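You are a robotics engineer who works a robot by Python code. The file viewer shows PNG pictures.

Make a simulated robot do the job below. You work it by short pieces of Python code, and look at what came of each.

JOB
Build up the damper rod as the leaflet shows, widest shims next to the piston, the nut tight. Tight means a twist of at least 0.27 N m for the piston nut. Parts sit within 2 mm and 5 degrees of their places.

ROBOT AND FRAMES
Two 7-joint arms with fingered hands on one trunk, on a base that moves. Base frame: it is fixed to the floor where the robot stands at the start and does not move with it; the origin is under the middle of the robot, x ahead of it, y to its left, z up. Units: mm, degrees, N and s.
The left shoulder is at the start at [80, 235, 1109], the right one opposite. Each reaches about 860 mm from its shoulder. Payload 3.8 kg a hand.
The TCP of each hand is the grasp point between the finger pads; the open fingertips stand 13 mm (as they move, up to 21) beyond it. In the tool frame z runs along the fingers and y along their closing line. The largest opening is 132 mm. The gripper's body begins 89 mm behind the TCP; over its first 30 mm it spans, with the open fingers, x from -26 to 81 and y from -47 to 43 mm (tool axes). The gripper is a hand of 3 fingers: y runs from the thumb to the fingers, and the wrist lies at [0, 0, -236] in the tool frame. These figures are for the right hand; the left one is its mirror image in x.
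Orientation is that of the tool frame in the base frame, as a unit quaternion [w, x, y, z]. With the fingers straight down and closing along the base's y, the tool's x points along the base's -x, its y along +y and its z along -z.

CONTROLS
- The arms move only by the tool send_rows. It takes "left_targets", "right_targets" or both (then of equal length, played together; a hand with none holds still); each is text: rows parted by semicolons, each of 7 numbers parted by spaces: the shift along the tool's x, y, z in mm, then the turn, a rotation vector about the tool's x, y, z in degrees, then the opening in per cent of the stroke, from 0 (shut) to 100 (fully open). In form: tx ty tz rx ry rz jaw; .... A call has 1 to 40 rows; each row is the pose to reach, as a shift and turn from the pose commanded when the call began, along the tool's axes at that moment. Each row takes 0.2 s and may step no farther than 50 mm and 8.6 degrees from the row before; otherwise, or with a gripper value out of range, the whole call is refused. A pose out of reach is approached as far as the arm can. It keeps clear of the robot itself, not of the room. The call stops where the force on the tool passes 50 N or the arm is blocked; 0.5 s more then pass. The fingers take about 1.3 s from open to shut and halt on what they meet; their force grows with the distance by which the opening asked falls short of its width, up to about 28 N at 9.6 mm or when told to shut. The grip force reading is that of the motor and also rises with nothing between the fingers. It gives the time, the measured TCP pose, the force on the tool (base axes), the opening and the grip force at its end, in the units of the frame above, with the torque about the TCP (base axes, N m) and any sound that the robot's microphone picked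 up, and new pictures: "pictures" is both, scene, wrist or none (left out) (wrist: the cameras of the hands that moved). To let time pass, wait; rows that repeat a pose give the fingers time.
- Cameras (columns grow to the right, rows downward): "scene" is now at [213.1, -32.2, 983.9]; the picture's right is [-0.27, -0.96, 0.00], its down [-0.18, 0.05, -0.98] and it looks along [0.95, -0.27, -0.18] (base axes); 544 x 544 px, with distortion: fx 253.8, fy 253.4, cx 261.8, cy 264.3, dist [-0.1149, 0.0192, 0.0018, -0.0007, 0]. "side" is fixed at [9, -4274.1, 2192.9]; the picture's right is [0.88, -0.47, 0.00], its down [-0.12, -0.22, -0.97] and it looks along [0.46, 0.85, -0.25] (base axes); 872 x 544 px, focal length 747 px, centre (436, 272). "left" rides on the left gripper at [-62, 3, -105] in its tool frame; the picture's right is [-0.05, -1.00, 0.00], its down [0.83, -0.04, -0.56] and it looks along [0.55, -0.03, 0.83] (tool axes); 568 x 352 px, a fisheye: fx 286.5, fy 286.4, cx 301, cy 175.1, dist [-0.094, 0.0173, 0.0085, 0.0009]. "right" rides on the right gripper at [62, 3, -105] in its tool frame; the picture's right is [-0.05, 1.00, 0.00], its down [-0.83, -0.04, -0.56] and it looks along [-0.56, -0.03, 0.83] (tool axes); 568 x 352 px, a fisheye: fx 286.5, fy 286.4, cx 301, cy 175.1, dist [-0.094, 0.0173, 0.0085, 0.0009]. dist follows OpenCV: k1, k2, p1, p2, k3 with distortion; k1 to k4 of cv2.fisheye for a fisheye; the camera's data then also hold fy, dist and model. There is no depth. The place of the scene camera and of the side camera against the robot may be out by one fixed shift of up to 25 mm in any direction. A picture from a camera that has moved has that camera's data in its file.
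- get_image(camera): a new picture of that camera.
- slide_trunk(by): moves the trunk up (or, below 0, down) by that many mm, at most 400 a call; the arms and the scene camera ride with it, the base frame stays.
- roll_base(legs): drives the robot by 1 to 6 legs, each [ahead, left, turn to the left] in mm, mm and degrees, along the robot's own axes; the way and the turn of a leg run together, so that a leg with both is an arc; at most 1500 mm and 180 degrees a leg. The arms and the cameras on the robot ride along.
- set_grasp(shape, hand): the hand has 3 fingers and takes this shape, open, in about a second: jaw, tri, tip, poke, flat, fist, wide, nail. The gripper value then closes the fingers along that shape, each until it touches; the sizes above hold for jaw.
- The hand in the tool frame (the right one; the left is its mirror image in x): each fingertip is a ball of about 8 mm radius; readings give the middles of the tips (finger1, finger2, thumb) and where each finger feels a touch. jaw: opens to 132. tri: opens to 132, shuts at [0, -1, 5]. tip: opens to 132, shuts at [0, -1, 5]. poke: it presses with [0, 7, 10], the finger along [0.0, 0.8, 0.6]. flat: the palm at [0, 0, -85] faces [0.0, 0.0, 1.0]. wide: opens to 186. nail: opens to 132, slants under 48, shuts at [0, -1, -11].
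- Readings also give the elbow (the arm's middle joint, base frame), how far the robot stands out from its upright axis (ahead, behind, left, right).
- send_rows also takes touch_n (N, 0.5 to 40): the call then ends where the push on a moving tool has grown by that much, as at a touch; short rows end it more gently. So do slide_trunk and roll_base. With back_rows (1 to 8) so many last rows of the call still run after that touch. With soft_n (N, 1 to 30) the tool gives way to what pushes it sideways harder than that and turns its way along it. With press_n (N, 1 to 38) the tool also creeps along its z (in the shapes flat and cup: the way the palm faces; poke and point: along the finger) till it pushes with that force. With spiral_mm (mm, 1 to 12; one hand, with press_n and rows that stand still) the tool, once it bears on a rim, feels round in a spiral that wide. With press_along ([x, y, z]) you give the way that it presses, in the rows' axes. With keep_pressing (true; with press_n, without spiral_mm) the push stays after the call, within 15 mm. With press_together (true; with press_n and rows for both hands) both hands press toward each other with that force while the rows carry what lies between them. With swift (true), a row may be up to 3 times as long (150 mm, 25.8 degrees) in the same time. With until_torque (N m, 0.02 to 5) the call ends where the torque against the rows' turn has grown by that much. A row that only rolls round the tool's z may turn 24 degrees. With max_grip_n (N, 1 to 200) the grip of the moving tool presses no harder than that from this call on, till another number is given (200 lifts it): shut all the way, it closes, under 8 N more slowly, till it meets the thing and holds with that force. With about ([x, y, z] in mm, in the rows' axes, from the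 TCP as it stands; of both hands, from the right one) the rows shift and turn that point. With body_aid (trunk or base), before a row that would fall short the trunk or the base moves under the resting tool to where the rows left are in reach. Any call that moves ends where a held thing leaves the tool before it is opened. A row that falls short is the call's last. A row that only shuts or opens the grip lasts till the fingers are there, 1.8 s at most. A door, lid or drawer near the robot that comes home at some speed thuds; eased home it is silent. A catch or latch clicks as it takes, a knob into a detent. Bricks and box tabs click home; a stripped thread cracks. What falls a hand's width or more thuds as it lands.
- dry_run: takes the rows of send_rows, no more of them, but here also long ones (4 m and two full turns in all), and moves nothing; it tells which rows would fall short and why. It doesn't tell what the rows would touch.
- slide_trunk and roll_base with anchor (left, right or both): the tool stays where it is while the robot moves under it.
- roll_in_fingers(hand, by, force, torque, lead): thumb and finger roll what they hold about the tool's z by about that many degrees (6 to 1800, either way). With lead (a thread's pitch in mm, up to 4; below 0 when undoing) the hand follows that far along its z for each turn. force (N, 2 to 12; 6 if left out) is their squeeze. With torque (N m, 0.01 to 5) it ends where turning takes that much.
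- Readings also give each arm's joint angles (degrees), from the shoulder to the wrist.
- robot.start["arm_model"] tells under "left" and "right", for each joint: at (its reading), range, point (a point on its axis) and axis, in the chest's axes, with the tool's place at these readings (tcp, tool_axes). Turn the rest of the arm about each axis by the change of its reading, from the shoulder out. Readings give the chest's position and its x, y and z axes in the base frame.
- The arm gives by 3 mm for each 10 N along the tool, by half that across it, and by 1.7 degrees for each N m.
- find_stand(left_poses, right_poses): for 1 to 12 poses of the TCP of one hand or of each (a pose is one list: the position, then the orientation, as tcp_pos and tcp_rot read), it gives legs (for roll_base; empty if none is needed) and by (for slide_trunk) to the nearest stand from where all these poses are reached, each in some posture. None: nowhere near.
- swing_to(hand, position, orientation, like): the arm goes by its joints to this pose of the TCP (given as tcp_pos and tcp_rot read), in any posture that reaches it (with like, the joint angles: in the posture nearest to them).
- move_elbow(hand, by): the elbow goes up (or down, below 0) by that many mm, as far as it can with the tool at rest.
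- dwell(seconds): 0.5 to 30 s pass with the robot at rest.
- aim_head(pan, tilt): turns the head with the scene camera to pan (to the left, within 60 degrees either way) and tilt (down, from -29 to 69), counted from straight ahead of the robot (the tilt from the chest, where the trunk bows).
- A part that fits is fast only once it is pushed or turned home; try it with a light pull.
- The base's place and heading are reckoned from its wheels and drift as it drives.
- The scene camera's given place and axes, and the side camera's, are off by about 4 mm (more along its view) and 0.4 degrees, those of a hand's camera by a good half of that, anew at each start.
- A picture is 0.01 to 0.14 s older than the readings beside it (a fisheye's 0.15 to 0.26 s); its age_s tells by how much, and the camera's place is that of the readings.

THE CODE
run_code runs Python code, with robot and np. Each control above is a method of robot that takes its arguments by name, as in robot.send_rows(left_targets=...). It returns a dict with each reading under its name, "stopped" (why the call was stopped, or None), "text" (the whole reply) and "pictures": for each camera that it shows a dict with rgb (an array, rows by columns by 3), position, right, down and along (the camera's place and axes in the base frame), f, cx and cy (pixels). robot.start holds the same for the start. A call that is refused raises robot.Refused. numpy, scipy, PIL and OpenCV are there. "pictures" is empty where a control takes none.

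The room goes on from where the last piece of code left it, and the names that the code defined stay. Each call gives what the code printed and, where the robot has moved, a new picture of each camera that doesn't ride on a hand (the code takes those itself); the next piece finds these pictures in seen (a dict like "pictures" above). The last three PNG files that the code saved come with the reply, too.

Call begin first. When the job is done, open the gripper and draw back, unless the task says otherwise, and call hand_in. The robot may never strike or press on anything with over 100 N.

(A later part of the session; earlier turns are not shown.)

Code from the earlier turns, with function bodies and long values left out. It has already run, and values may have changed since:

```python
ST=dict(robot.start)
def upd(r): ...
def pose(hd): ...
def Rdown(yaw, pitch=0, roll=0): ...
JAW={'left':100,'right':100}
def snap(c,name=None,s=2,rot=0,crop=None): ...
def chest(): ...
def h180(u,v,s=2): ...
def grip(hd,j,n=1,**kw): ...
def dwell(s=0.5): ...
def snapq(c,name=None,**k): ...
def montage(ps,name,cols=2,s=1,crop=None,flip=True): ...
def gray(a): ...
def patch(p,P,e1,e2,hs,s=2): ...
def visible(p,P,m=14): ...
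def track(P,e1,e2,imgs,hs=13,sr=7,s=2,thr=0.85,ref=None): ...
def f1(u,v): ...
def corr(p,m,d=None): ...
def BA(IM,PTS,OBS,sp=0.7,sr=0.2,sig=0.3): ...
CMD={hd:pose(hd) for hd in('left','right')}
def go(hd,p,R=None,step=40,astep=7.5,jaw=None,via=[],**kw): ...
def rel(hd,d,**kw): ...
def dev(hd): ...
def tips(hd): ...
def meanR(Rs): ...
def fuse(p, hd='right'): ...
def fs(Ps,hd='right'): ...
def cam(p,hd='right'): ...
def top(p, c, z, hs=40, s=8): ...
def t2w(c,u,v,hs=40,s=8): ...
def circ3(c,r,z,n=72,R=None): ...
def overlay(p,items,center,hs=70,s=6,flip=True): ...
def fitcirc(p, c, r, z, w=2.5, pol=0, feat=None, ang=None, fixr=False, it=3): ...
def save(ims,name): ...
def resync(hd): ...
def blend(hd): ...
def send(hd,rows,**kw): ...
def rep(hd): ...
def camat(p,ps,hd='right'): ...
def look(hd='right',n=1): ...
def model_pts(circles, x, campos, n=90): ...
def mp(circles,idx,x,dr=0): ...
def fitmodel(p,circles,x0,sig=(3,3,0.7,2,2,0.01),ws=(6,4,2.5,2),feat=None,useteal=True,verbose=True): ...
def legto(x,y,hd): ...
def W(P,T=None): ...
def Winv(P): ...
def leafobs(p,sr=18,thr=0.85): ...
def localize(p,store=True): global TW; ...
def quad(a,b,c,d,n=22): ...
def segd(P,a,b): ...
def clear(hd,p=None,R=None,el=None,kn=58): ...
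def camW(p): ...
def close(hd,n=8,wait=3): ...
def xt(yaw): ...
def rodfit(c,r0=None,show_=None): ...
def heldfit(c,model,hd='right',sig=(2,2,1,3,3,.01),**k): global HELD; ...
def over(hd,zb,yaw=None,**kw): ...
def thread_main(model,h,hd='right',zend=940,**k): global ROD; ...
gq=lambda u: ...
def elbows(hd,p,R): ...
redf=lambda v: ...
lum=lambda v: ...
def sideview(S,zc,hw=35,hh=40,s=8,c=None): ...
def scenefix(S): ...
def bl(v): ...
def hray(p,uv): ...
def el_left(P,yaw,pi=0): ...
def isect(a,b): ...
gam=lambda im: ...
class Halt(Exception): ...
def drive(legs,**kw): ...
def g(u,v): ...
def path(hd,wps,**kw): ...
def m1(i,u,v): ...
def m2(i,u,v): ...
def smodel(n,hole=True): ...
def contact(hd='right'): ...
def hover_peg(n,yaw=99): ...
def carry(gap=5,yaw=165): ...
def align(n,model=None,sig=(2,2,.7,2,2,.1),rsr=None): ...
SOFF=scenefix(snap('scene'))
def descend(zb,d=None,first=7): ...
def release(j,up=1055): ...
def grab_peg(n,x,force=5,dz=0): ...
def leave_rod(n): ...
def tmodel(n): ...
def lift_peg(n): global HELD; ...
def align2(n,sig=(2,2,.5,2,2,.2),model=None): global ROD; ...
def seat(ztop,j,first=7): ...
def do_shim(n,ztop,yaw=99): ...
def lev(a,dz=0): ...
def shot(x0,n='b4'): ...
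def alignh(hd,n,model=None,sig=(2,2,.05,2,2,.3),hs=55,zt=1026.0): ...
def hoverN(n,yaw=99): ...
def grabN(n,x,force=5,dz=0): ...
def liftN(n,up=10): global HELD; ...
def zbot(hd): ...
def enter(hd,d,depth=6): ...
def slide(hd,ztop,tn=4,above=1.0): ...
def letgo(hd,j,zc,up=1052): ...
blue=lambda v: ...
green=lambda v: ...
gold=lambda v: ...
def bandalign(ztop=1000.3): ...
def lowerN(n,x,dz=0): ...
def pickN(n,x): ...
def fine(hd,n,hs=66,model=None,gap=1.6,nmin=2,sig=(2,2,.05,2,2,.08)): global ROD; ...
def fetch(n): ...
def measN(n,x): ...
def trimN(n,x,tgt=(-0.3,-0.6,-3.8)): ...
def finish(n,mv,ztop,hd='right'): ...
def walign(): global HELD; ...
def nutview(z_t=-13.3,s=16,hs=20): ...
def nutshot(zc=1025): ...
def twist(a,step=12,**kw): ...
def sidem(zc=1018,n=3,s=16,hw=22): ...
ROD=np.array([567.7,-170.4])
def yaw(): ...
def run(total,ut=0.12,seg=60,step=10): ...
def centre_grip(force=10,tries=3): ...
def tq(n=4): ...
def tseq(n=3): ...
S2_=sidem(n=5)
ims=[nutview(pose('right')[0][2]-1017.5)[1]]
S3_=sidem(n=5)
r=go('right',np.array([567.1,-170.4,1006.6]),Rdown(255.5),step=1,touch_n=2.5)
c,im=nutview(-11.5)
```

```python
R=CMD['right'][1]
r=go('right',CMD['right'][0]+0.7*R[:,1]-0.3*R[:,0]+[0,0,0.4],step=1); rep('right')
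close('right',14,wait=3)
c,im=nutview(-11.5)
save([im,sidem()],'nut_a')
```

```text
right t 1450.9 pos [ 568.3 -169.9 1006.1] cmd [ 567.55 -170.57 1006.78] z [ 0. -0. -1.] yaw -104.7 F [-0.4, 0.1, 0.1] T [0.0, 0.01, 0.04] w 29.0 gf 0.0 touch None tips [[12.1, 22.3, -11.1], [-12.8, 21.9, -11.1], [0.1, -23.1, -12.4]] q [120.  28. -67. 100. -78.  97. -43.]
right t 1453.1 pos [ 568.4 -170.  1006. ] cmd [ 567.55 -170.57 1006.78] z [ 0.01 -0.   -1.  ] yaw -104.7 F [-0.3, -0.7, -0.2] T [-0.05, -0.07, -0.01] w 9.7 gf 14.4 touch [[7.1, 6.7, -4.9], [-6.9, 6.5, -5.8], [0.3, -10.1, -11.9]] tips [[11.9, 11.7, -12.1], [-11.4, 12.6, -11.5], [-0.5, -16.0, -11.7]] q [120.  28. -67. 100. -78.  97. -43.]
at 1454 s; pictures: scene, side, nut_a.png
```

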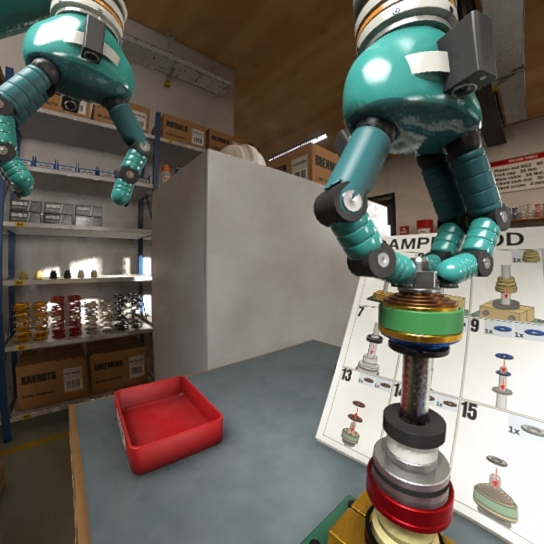

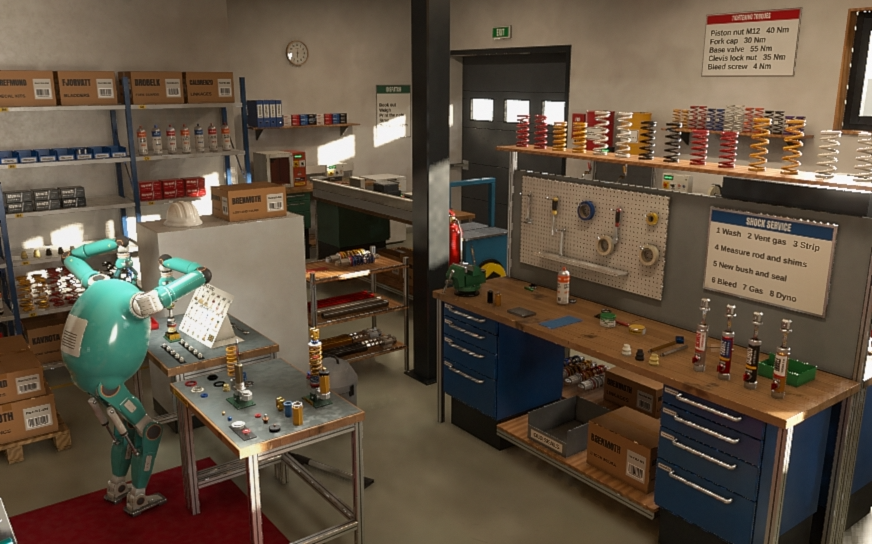

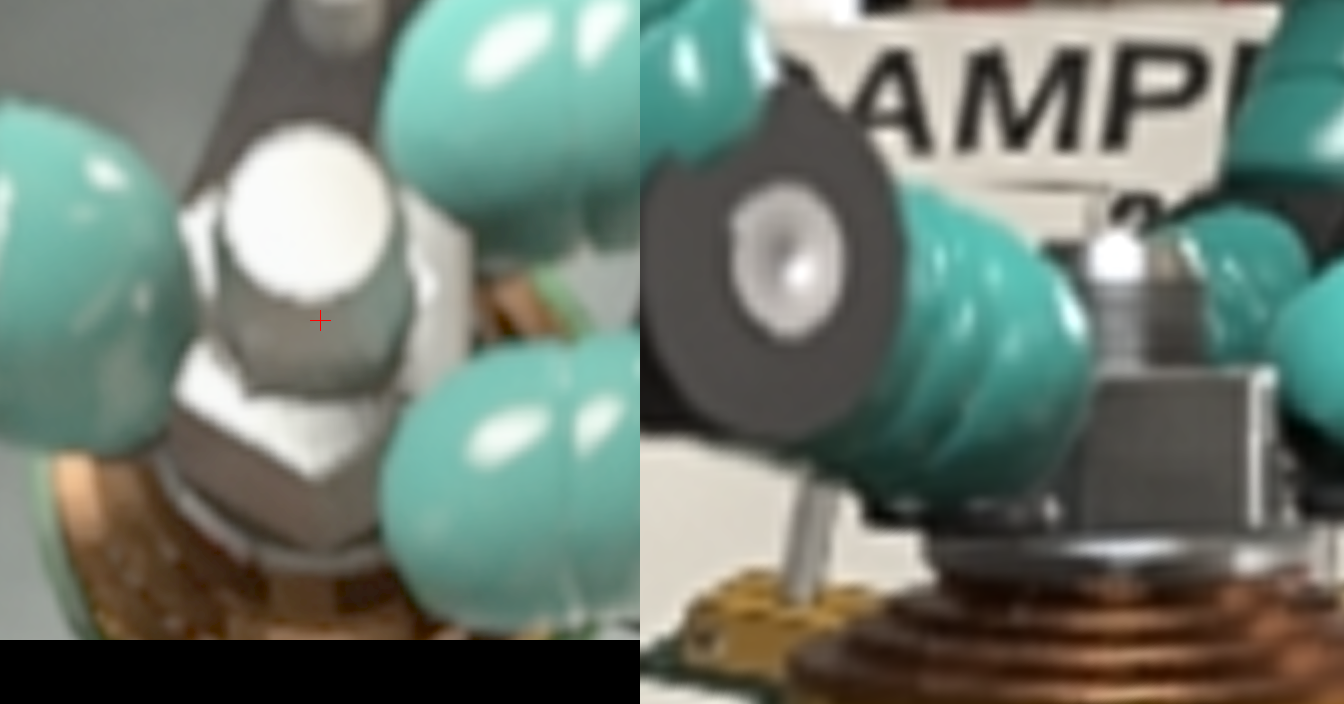

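```python
ims=[im]
for i in range(4):
    r=twist(5,2.5,dz=0.0,until_torque=0.4)
    T0=ST['right_ft_torque']; F=np.array(ST['right_force'])
    print('yaw %.1f'%yaw(),'T0',T0,tseq(2),'F',F.round(1),'w',ST['right_grip_width'],ST['right_finger_force'],ST['right_touch'],pose('right')[0])
    if r['stopped']: break
ims.append(nutview(-11.5)[1])
save(ims+[sidem()],'nut_a')
```

```text
yaw 250.5 T0 [-0.01, -0.08, 0.14] [0.09, 0.12] F [-0.2  0.2  0.3] w 9.6 13.3 [[7.1, 7.5, -4.3], [-7.0, 7.0, -3.8], [1.3, -10.3, -11.0]] [ 568.5 -169.6 1006.1]
yaw 245.5 T0 [-0.05, -0.03, 0.16] [0.13, 0.14] F [ 1.8  2.7 -0.4] w 9.6 14.2 [[7.0, 6.2, -5.1], [-7.5, 8.3, -3.6], [1.3, -10.3, -11.6]] [ 567.4 -170.5 1006.6]
yaw 240.5 T0 [-0.03, -0.07, 0.19] [0.2, 0.13] F [1.3 2.5 0.2] w 9.5 14.1 [[6.9, 5.9, -5.3], [-6.6, 7.4, -4.0], [0.9, -10.3, -10.7]] [ 567.6 -170.1 1006.5]
yaw 235.5 T0 [-0.03, -0.08, 0.2] [0.15, 0.16] F [ 2.2  2.  -0.6] w 9.7 13.8 [[6.3, 6.3, -4.4], [-7.2, 7.6, -4.3], [1.1, -9.5, -10.7]] [ 568.8 -169.7 1006.5]
at 1461 s; pictures: scene, side, nut_a.png
```

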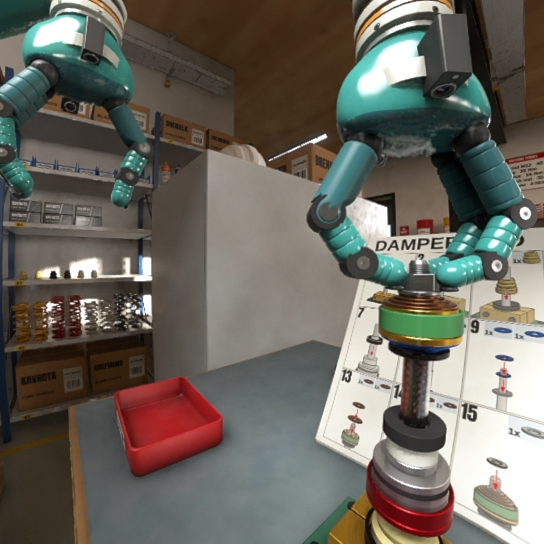

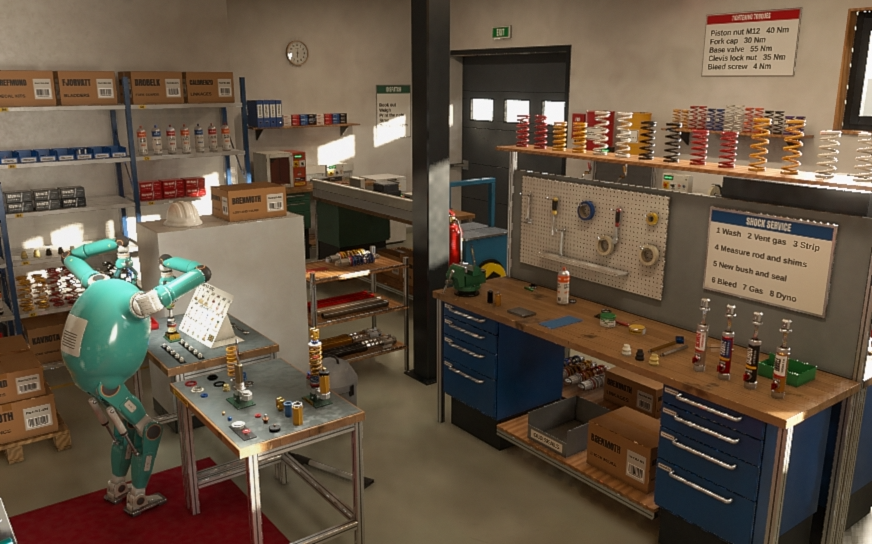

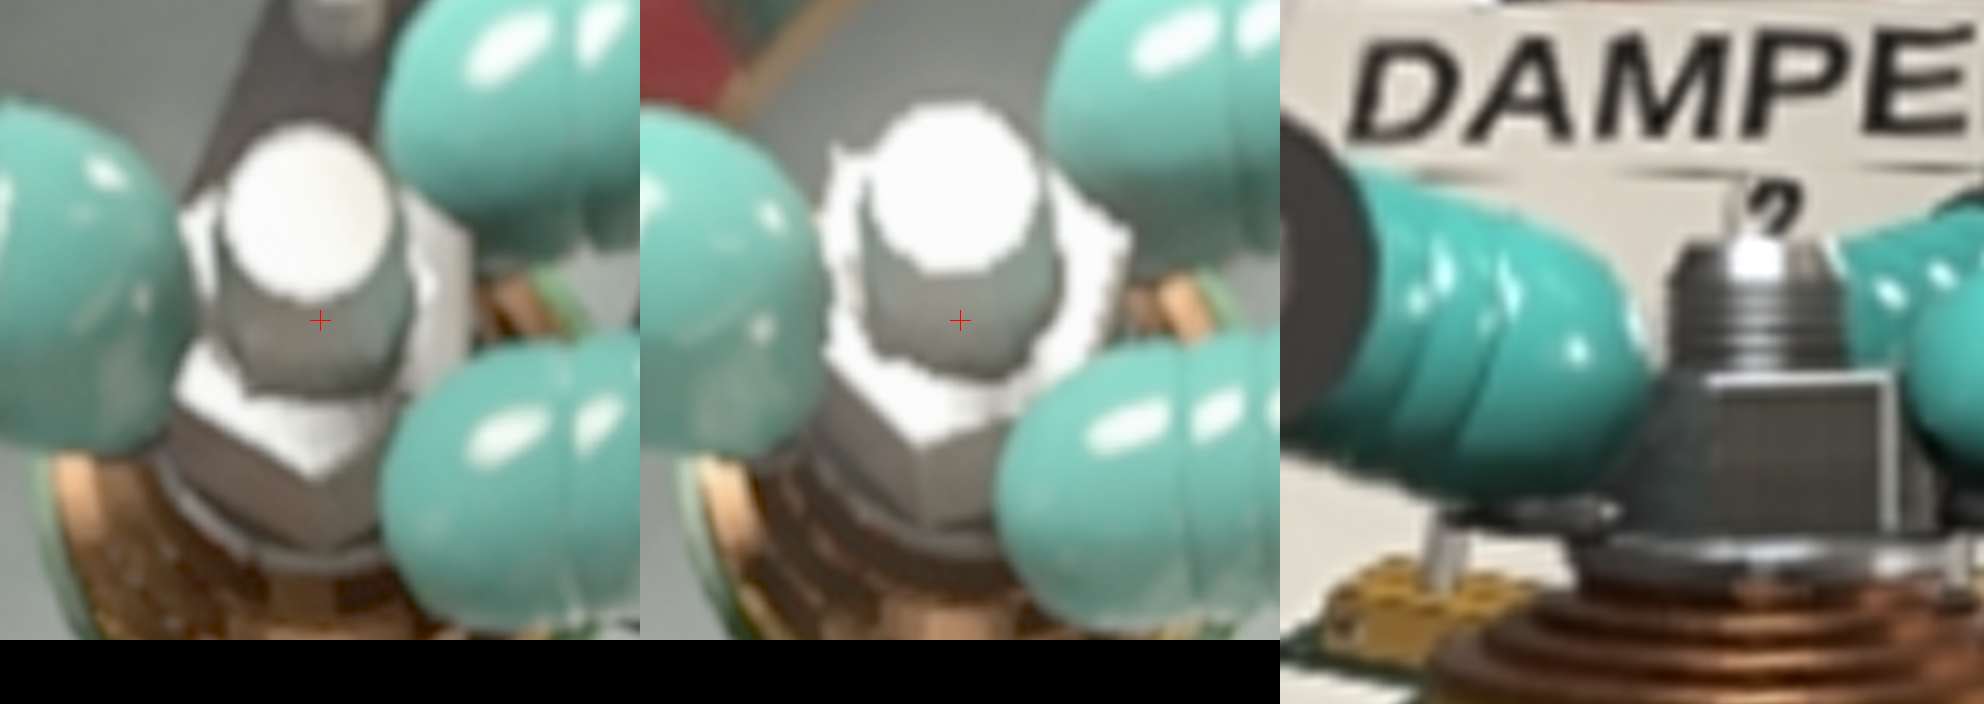

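```python
grip('right',28/1.32,n=3); rep('right')
r=go('right',np.array([567.3,-170.3,1006.7]),Rdown(251),step=1,astep=6,touch_n=2.5); rep('right')
A0=sidem(n=5)
c,im=nutview(-11.5)
save([im,A0],'nut_a')
```

```text
right t 1462.5 pos [ 568.3 -170.6 1005.9] cmd [ 567.71 -170.41 1006.67] z [-0. -0. -1.] yaw -124.5 F [-0.3, -0.2, -0.4] T [0.01, 0.03, -0.02] w 27.2 gf 0.1 touch None tips [[11.7, 22.6, -10.7], [-12.3, 21.9, -10.2], [0.2, -23.4, -11.2]] q [121.  28. -69.  99. -77.  95. -24.]
right t 1463.6 pos [ 567.5 -169.6 1007.5] cmd [ 567.33 -170.18 1006.83] z [ 0. -0. -1.] yaw -108.8 F [-0.2, -0.9, 0.2] T [-0.06, 0.0, -0.02] w 27.3 gf 0.0 touch None tips [[11.7, 22.6, -10.7], [-12.3, 21.9, -10.2], [0.2, -23.4, -11.2]] q [120.  28. -68.  99. -77.  96. -39.]
at 1464 s; pictures: scene, side, nut_a.png
```

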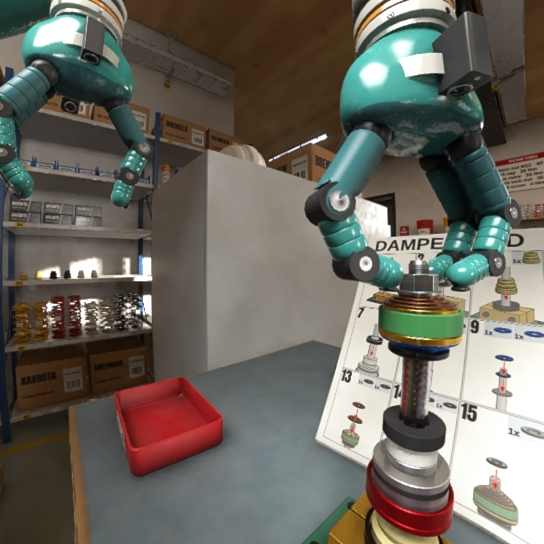

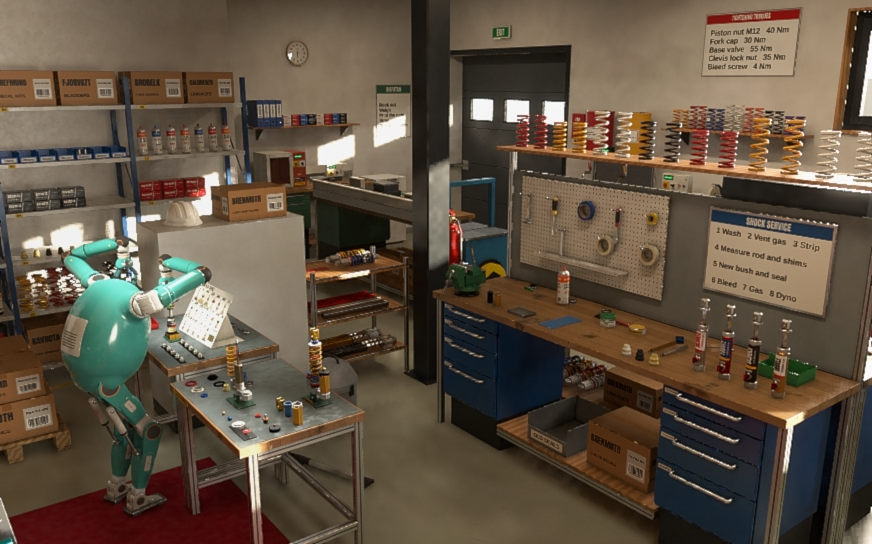

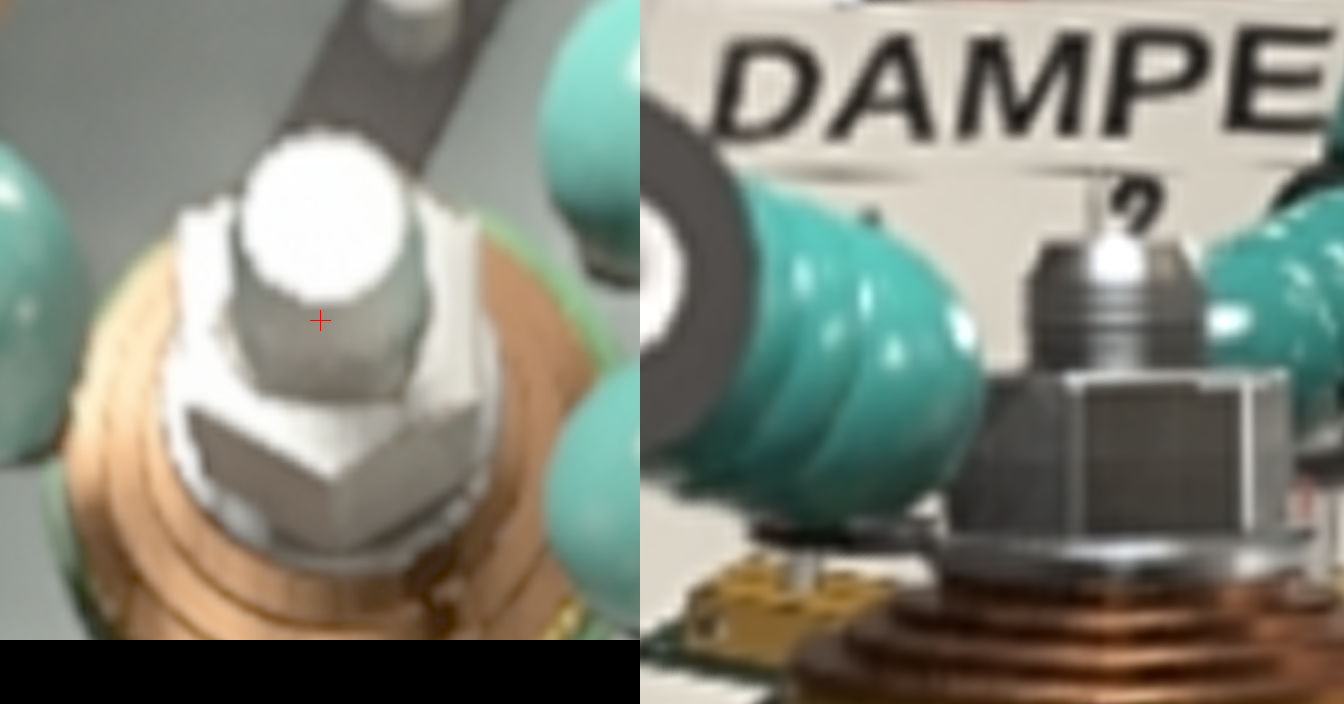

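```python
r=go('right',np.array([567.3,-170.4,1006.2]),Rdown(251),step=1,touch_n=2.5); rep('right')
close('right',14,wait=2)
t=np.array(ST['right_fingertips'])
if ST['right_grip_width']<11.5 and abs(t[1,1]-t[0,1])<2.5:
    close('right',28,wait=2)
    print('base',tseq(2))
    y0=yaw()
    r=twist(20,2,until_torque=0.30)
    print(r['stopped']); print('turned',y0-yaw(),'T0',ST['right_ft_torque'],tseq(2)); rep('right')
c,im=nutview(-11.5)
save([im,sidem()],'nut_a')
```

```text
right t 1464.5 pos [ 567.4 -169.4 1007.6] cmd [ 567.32 -170.23 1006.43] z [ 0. -0. -1.] yaw -108.8 F [-0.7, -0.5, 0.6] T [-0.01, 0.03, 0.01] w 27.3 gf 0.1 touch None tips [[11.7, 22.6, -10.7], [-12.3, 21.9, -10.2], [0.2, -23.4, -11.2]] q [120.  28. -68.  99. -77.  96. -39.]
right t 1466.4 pos [ 567.8 -169.8 1007.3] cmd [ 567.32 -170.23 1006.43] z [ 0. -0. -1.] yaw -108.8 F [1.1, -1.1, -0.8] T [-0.03, -0.01, 0.01] w 10.7 gf 9.9 touch [[7.5, 7.7, -6.0], [-6.9, 6.2, -5.5], [-0.6, -8.6, -12.3]] tips [[12.3, 12.5, -11.4], [-10.9, 12.0, -9.6], [0.0, -16.0, -12.5]] q [120.  28. -68.  99. -78.  96. -39.]
right t 1467.5 pos [ 567.7 -169.8 1007.6] cmd [ 567.32 -170.23 1006.43] z [ 0. -0. -1.] yaw -108.8 F [0.2, -1.1, 0.8] T [-0.09, -0.08, 0.0] w 9.5 gf 19.5 touch [[6.7, 7.8, -4.4], [-6.5, 6.4, -3.4], [0.2, -9.5, -10.9]] tips [[12.3, 12.5, -11.4], [-10.9, 12.0, -9.6], [0.2, -15.4, -12.0]] q [120.  28. -68.  99. -78.  96. -39.]
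base [0.02, 0.02]
STOPPED: stopped in row 8 (right hand): the torque grew by the amount asked; the commanded pose is now the measured one
stopped in row 8 (right hand): the torque grew by the amount asked; the commanded pose is now the measured one
turned 12.879085187172393 T0 [-0.03, -0.08, 0.12] [0.13, 0.09]
right t 1472.4 pos [ 568.  -170.7 1007.7] cmd [ 568.  -170.7 1007.7] z [ 0.  0. -1.] yaw -121.8 F [0.1, -0.7, 0.3] T [-0.05, -0.06, 0.09] w 8.1 gf 28.1 touch [[6.9, 7.6, -4.4], [-6.4, 8.0, -2.9], [1.9, -10.4, -8.6]] tips [[11.5, 12.1, -9.9], [-12.1, 13.3, -9.8], [-0.2, -15.8, -10.7]] q [121.  28. -68.  99. -77.  95. -26.]
at 1473 s; pictures: scene, side, nut_a.png
```

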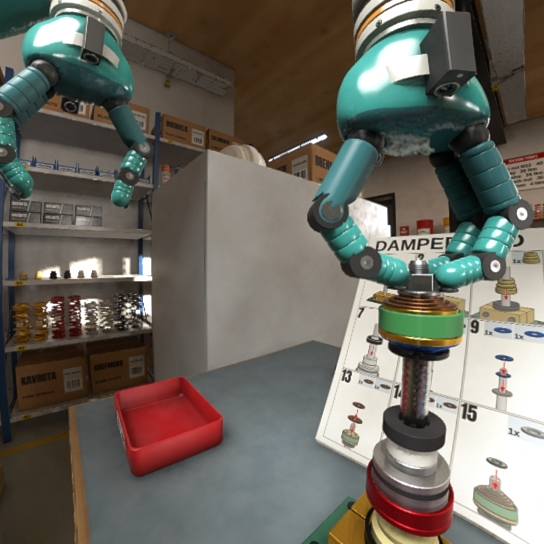

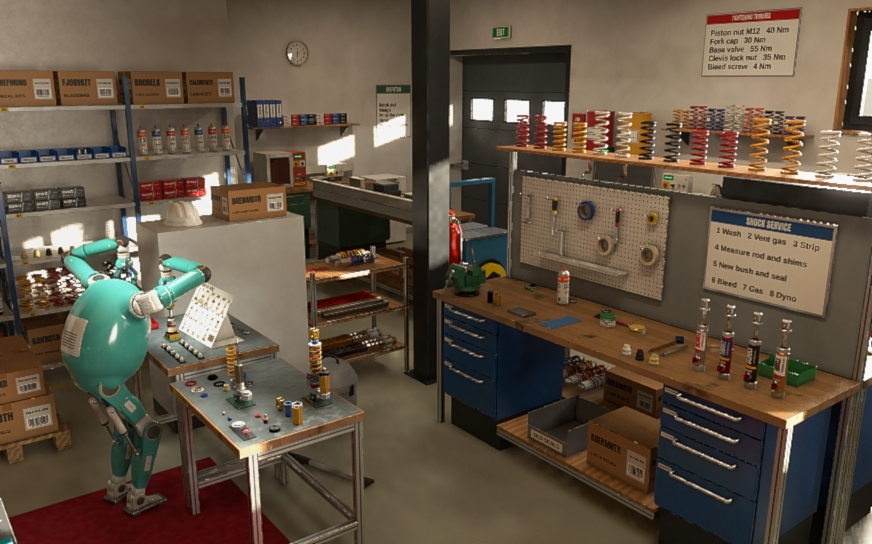

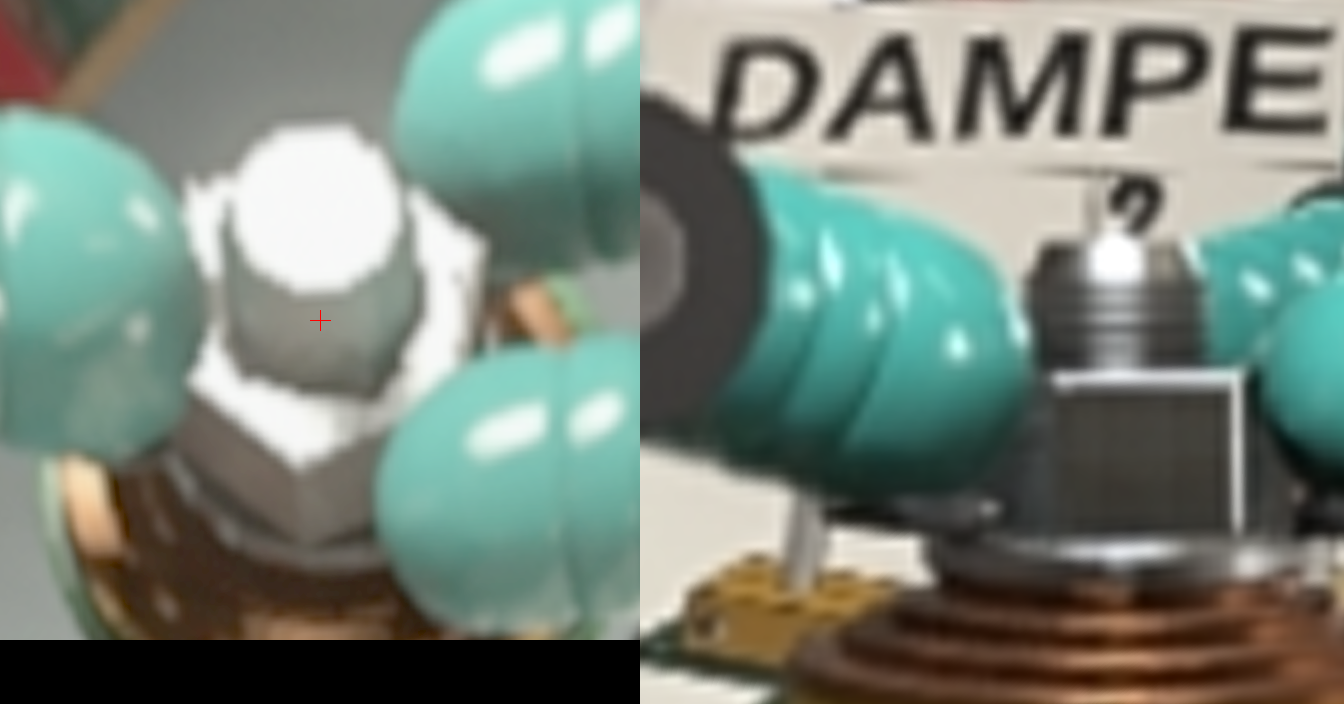

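```python
b=np.mean(tseq(3)); print('base',b)
y0=yaw()
r=twist(20,2,until_torque=round(0.40-b,2))
print('turned',y0-yaw(),'T0',ST['right_ft_torque'],tseq(2)); rep('right')
c,im=nutview(-11.5)
save([im,sidem()],'nut_a')
```

```text
base 0.08666666666666667
turned 20.000004389352057 T0 [-0.12, 0.03, 0.11] [0.08, 0.11]
right t 1478.5 pos [ 568.1 -167.9 1007.8] cmd [ 568.  -170.7 1007.7] z [ 0.  0. -1.] yaw -142.1 F [1.1, 3.1, 0.8] T [-0.13, -0.01, 0.11] w 8.3 gf 28.3 touch [[6.4, 4.7, -9.6], [-7.1, 9.1, -3.3], [-1.1, -10.5, -8.5]] tips [[12.3, 7.8, -13.0], [-12.7, 14.1, -10.2], [-0.2, -15.8, -10.7]] q [122.  28. -70.  99. -76.  94.  -7.]
at 1479 s; pictures: scene, side, nut_a.png
```

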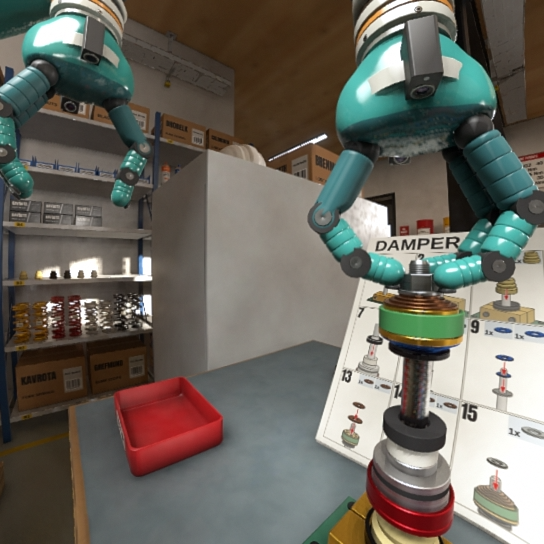

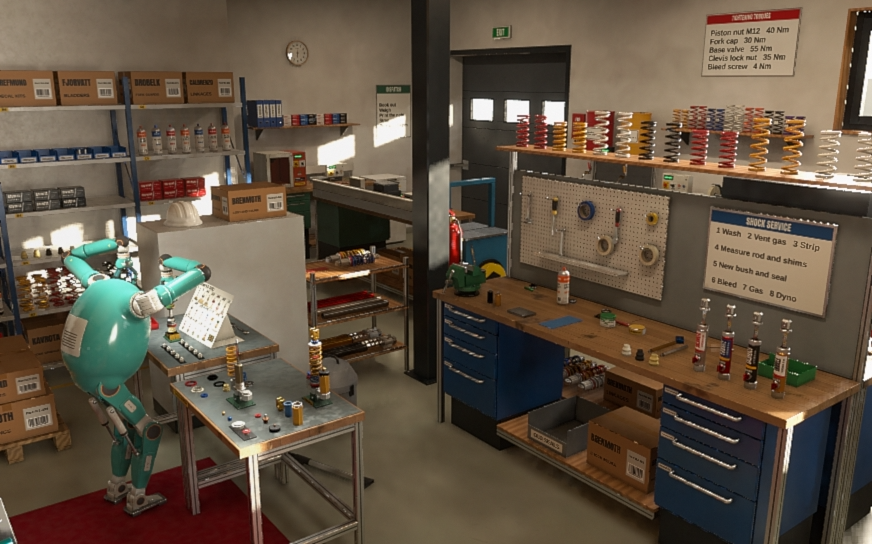

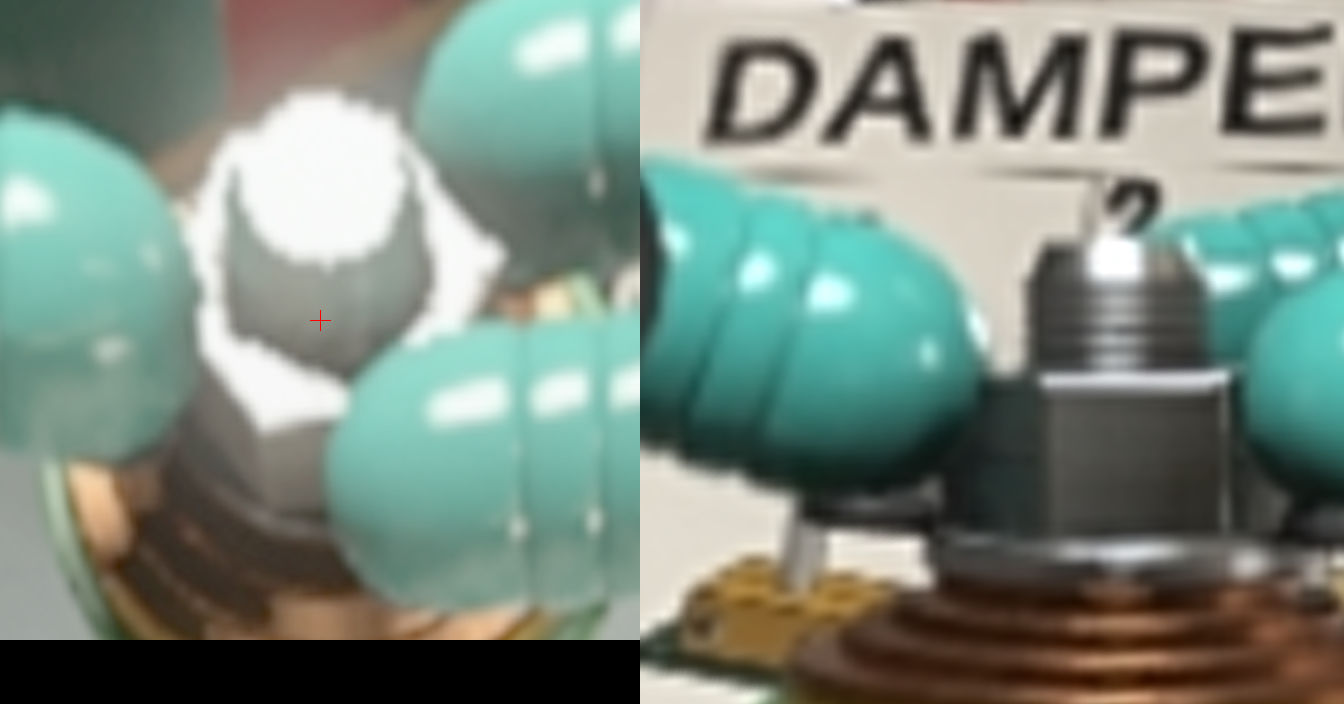

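```python
grip('right',32/1.32,n=3); rep('right')
r=rel('right',[0,0,45],step=10); assert not r['stopped']
r=go('right',np.array([560,-175,1120]),Rdown(200),step=25,astep=8); assert not r['stopped']
rep('right')
def sidev(zc,hw,hh,s,n=6):
    Ss=[snap('scene') for i in range(n)]; S=dict(Ss[0]); S['rgb']=np.mean([s_['rgb'] for s_ in Ss],0).round().astype(np.uint8)
    return S,sideview(S,zc,hw,hh,s,c=ROD+[1.2,-2.5])[0]
SA,imA=sidev(995,32,36,14); print(SA['position'],SOFF)
r=upd(robot.slide_trunk(by=-25)); resync('right'); resync('left'); print(r['stopped'])
SB,imB=sidev(995,32,36,14); print(SB['position']); rep('right'); rep('left')
save([imA,imB],'nut_a')
```

```text
right t 1480.7 pos [ 567.9 -169.5 1007.7] cmd [ 568.  -170.7 1007.7] z [ 0.  0. -1.] yaw -142.0 F [0.4, -0.1, 0.8] T [0.01, -0.02, 0.02] w 30.9 gf 0.2 touch None tips [[11.7, 23.6, -11.4], [-11.8, 24.3, -10.6], [-0.5, -25.6, -11.7]] q [122.  28. -70.  99. -76.  94.  -6.]
right t 1483.2 pos [ 558.8 -175.9 1119. ] cmd [ 559.4  -175.45 1119.5 ] z [-0. -0. -1.] yaw -160.1 F [0.3, -0.2, -0.8] T [0.02, -0.01, -0.03] w 30.9 gf 0.2 touch None tips [[11.7, 23.6, -11.4], [-11.8, 24.3, -10.6], [-0.5, -25.6, -11.7]] q [133.  30. -64.  91. -65. 102.   9.]
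[ 415.1 -250.8 1034. ] [-0.44  6.28 11.66]
None
[ 411.6 -252.3 1002.5]
right t 1484.2 pos [ 559.7 -174.2 1095.2] cmd [ 559.7 -174.2 1095.2] z [-0. -0. -1.] yaw -160.2 F [0.7, -0.5, 0.1] T [0.0, -0.03, 0.04] w 30.9 gf 0.0 touch None tips [[11.7, 23.6, -11.4], [-11.8, 24.3, -10.6], [-0.5, -25.6, -11.7]] q [133.  28. -58.  92. -68. 107.  13.]
left t 1484.2 pos [ 380.3   18.9 1069.6] cmd [ 380.3   18.9 1069.6] z [ 0.    0.01 -1.  ] yaw 103.6 F [-1.2, -0.9, -1.0] T [-0.03, -0.03, -0.01] w 61.5 gf 0.1 touch None tips [[-12.5, 39.4, 5.3], [11.9, 38.7, 4.8], [-0.1, -39.7, 4.3]] q [ 83. 127. -25. 134. -45.  96.  35.]
at 1484 s; pictures: scene, side, nut_a.png
```

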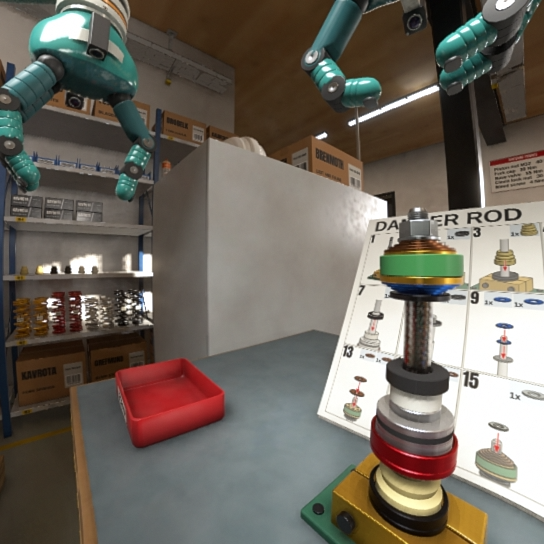

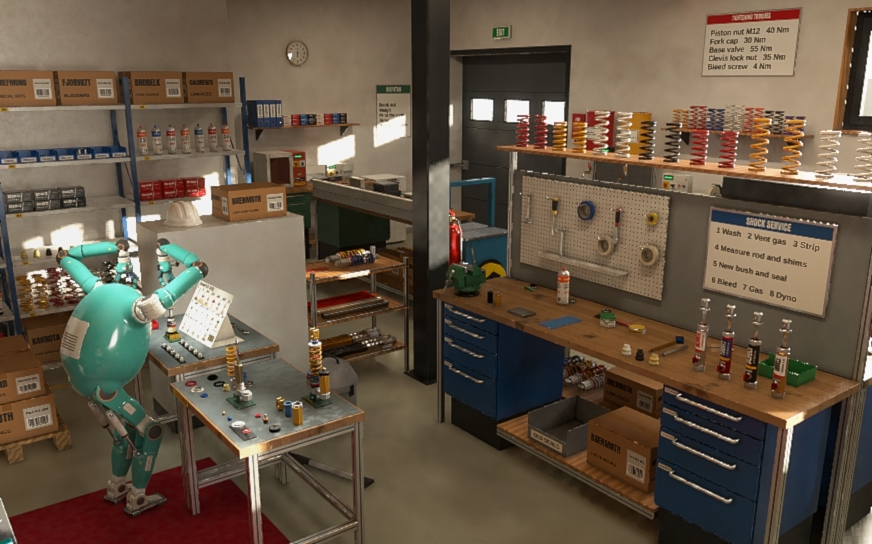

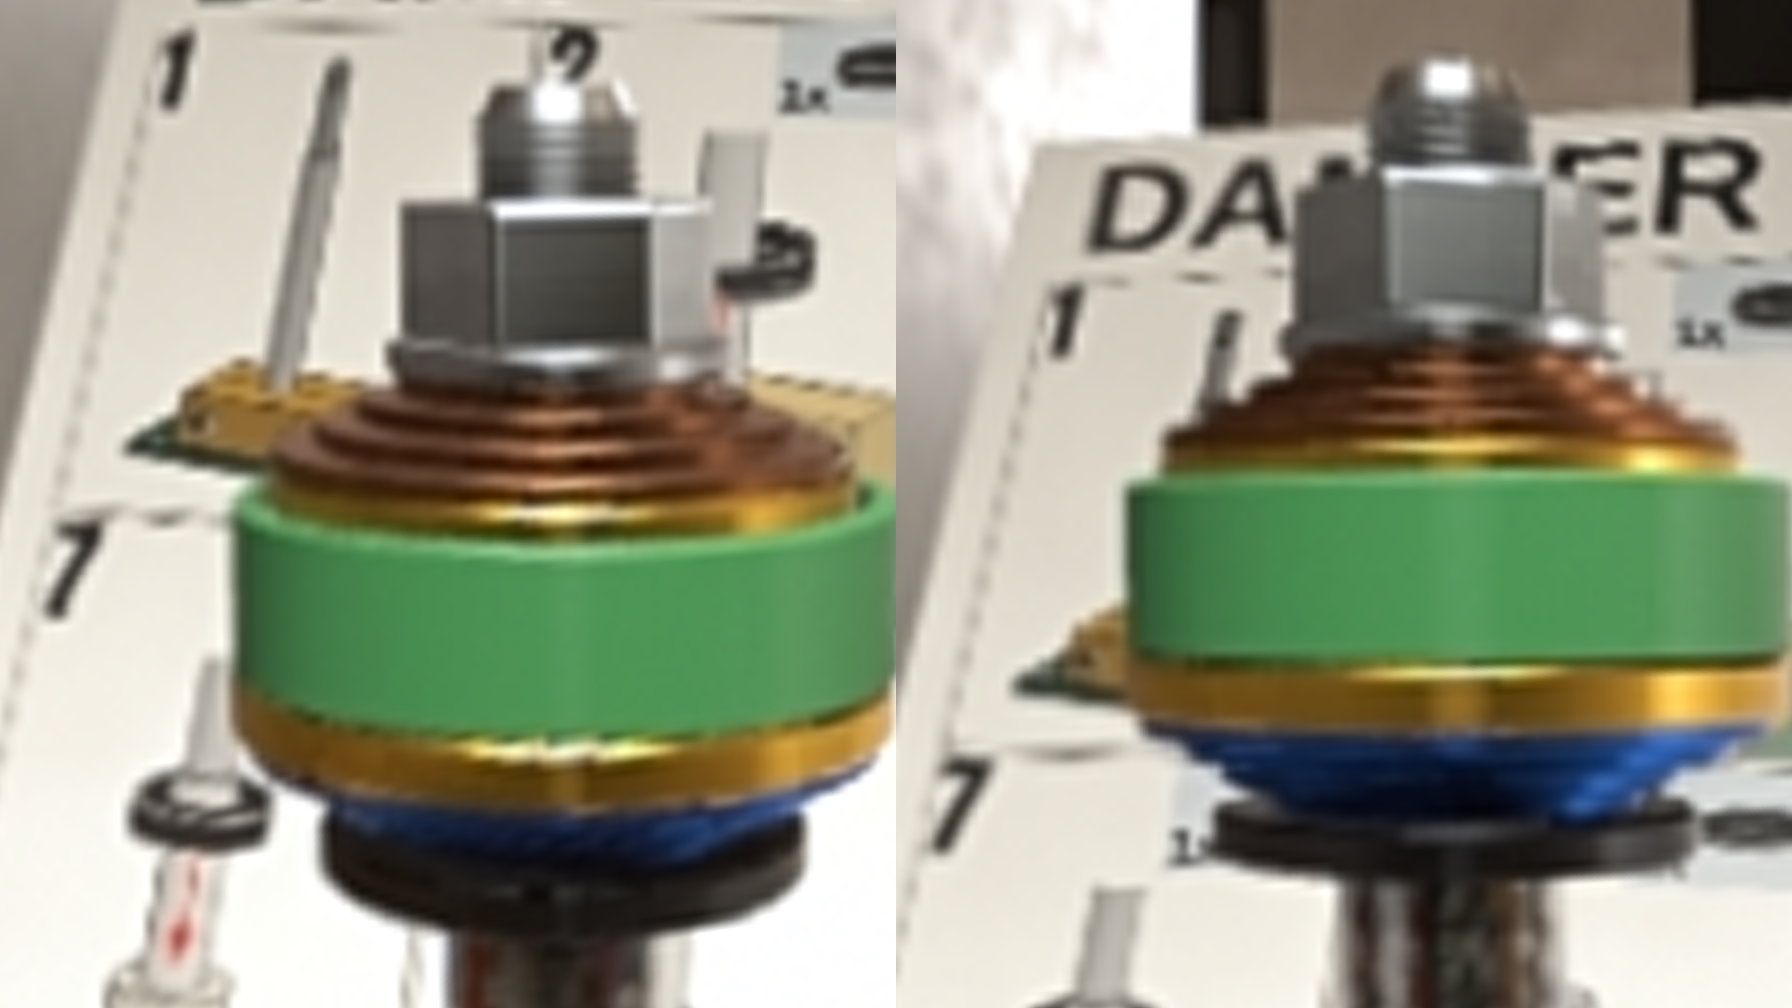

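```python
r=upd(robot.slide_trunk(by=25)); resync('right'); resync('left'); print(r['stopped'])
YN=240.0
r=go('right',np.array([567.5,-170.3,1060]),Rdown(YN),step=20,astep=8); assert not r['stopped']
grip('right',28/1.32,n=2)
r=go('right',np.array([567.5,-170.3,1016]),Rdown(YN),step=10); assert not r['stopped']
r=go('right',np.array([567.5,-170.3,1009]),Rdown(YN),step=2,touch_n=2.5); assert not r['stopped']
def settle(target,yw,tolz=0.35,tolxy=0.8,tries=12):
    target=np.array(target,float)
    for k in range(tries):
        e=target-pose('right')[0]
        if abs(e[2])<tolz and np.linalg.norm(e[:2])<tolxy and abs((yaw()-yw+180)%360-180)<1: break
        p=target+np.clip(0.3*e,-0.4,0.4)
        if np.linalg.norm(p-CMD['right'][0])<0.3: p=p+np.array([0,0,0.35*np.sign(e[2])])
        r=go('right',p,Rdown(yw),step=1.5,astep=6,touch_n=3)
        if r['stopped']: break
    print('settle',k,pose('right')[0],ST['right_force'])
settle([567.6,-170.5,1005.9],YN)
A0=sidem(n=5)
c,im=nutview(-11.5)
save([im,A0],'nut_a')
```

```text
None
settle 3 [ 567.2 -170.4 1005.6] [0.9, 0.2, 0.4]
at 1493 s; pictures: scene, side, nut_a.png
```

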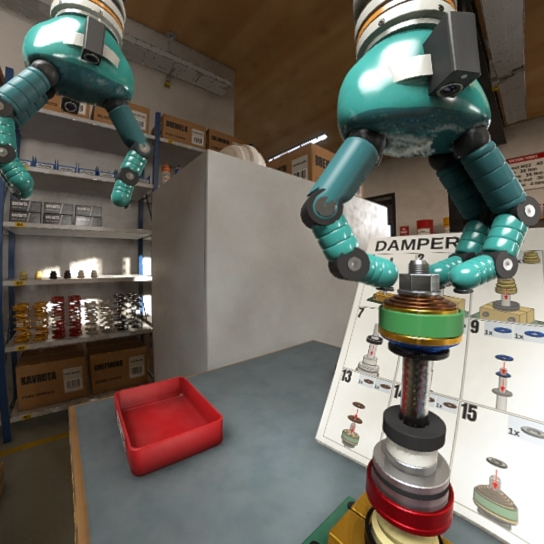

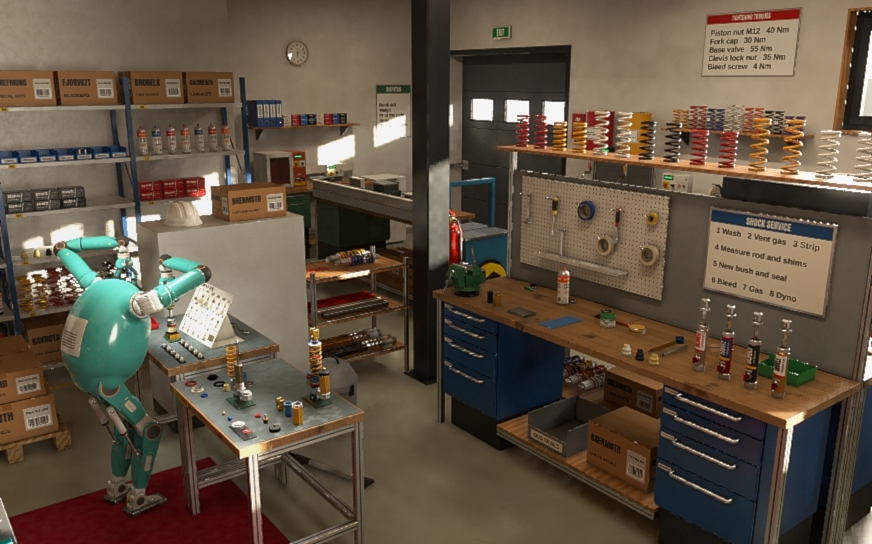

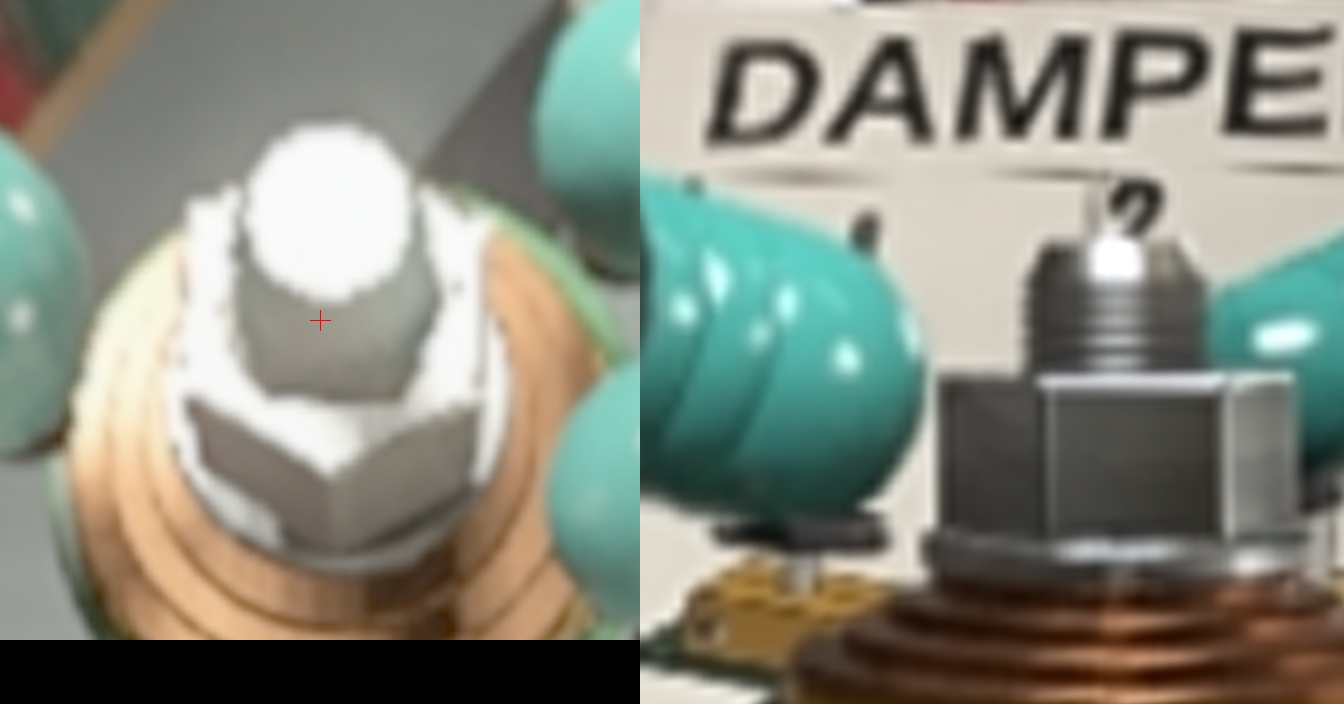

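```python
close('right',14,wait=2)
t=np.array(ST['right_fingertips'])
if ST['right_grip_width']<11.5 and abs(t[1,1]-t[0,1])<2.5:
    close('right',28,wait=3)
    b=np.mean(tseq(2)); print('base',b)
    y0=yaw()
    r=twist(18,3,until_torque=round(0.37-b,2))
    print('turned',y0-yaw(),'T0',ST['right_ft_torque'],tseq(2)); rep('right')
c,im=nutview(-11.5)
save([im,sidem()],'nut_a')
```

```text
right t 1494.9 pos [ 567.1 -170.3 1005.7] cmd [ 567.66 -170.51 1006.24] z [-0.  0. -1.] yaw -120.0 F [-1.2, 1.3, 0.8] T [0.03, 0.02, 0.06] w 10.9 gf 13.6 touch [[7.0, 9.1, -4.1], [-7.2, 8.0, -4.0], [5.4, -8.3, -3.4]] tips [[12.3, 14.1, -10.3], [-12.0, 12.6, -10.9], [0.6, -14.1, -12.0]] q [121.  28. -69. 100. -76.  94. -28.]
right t 1496.2 pos [ 567.  -170.2 1005.8] cmd [ 567.66 -170.51 1006.24] z [-0.  0. -1.] yaw -119.9 F [-0.6, 0.7, -0.1] T [-0.01, 0.03, 0.09] w 10.1 gf 27.9 touch [[6.8, 9.3, -4.2], [-7.4, 7.9, -4.0], [5.5, -8.4, -3.2]] tips [[12.3, 14.1, -10.3], [-12.0, 12.6, -10.9], [0.6, -14.1, -12.0]] q [121.  28. -69. 100. -76.  94. -28.]
base 0.10500000000000001
turned 18.000004821886563 T0 [-0.03, -0.44, 0.17] [0.31, 0.16]
right t 1500.4 pos [ 567.2 -169.4 1008.2] cmd [ 567.66 -170.51 1006.24] z [ 0.01 -0.   -1.  ] yaw -137.7 F [0.1, 0.9, 1.7] T [-0.36, -0.29, 0.16] w 2.4 gf 27.8 touch [[9.8, 1.3, -7.1], [-8.8, 4.5, -7.5], [-0.1, -8.8, -8.0]] tips [[12.9, 6.5, -13.7], [-12.0, 9.4, -13.4], [-0.1, -10.5, -9.8]] q [123.  28. -70.  99. -76.  94. -10.]
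at 1501 s; pictures: scene, side, nut_a.png
```

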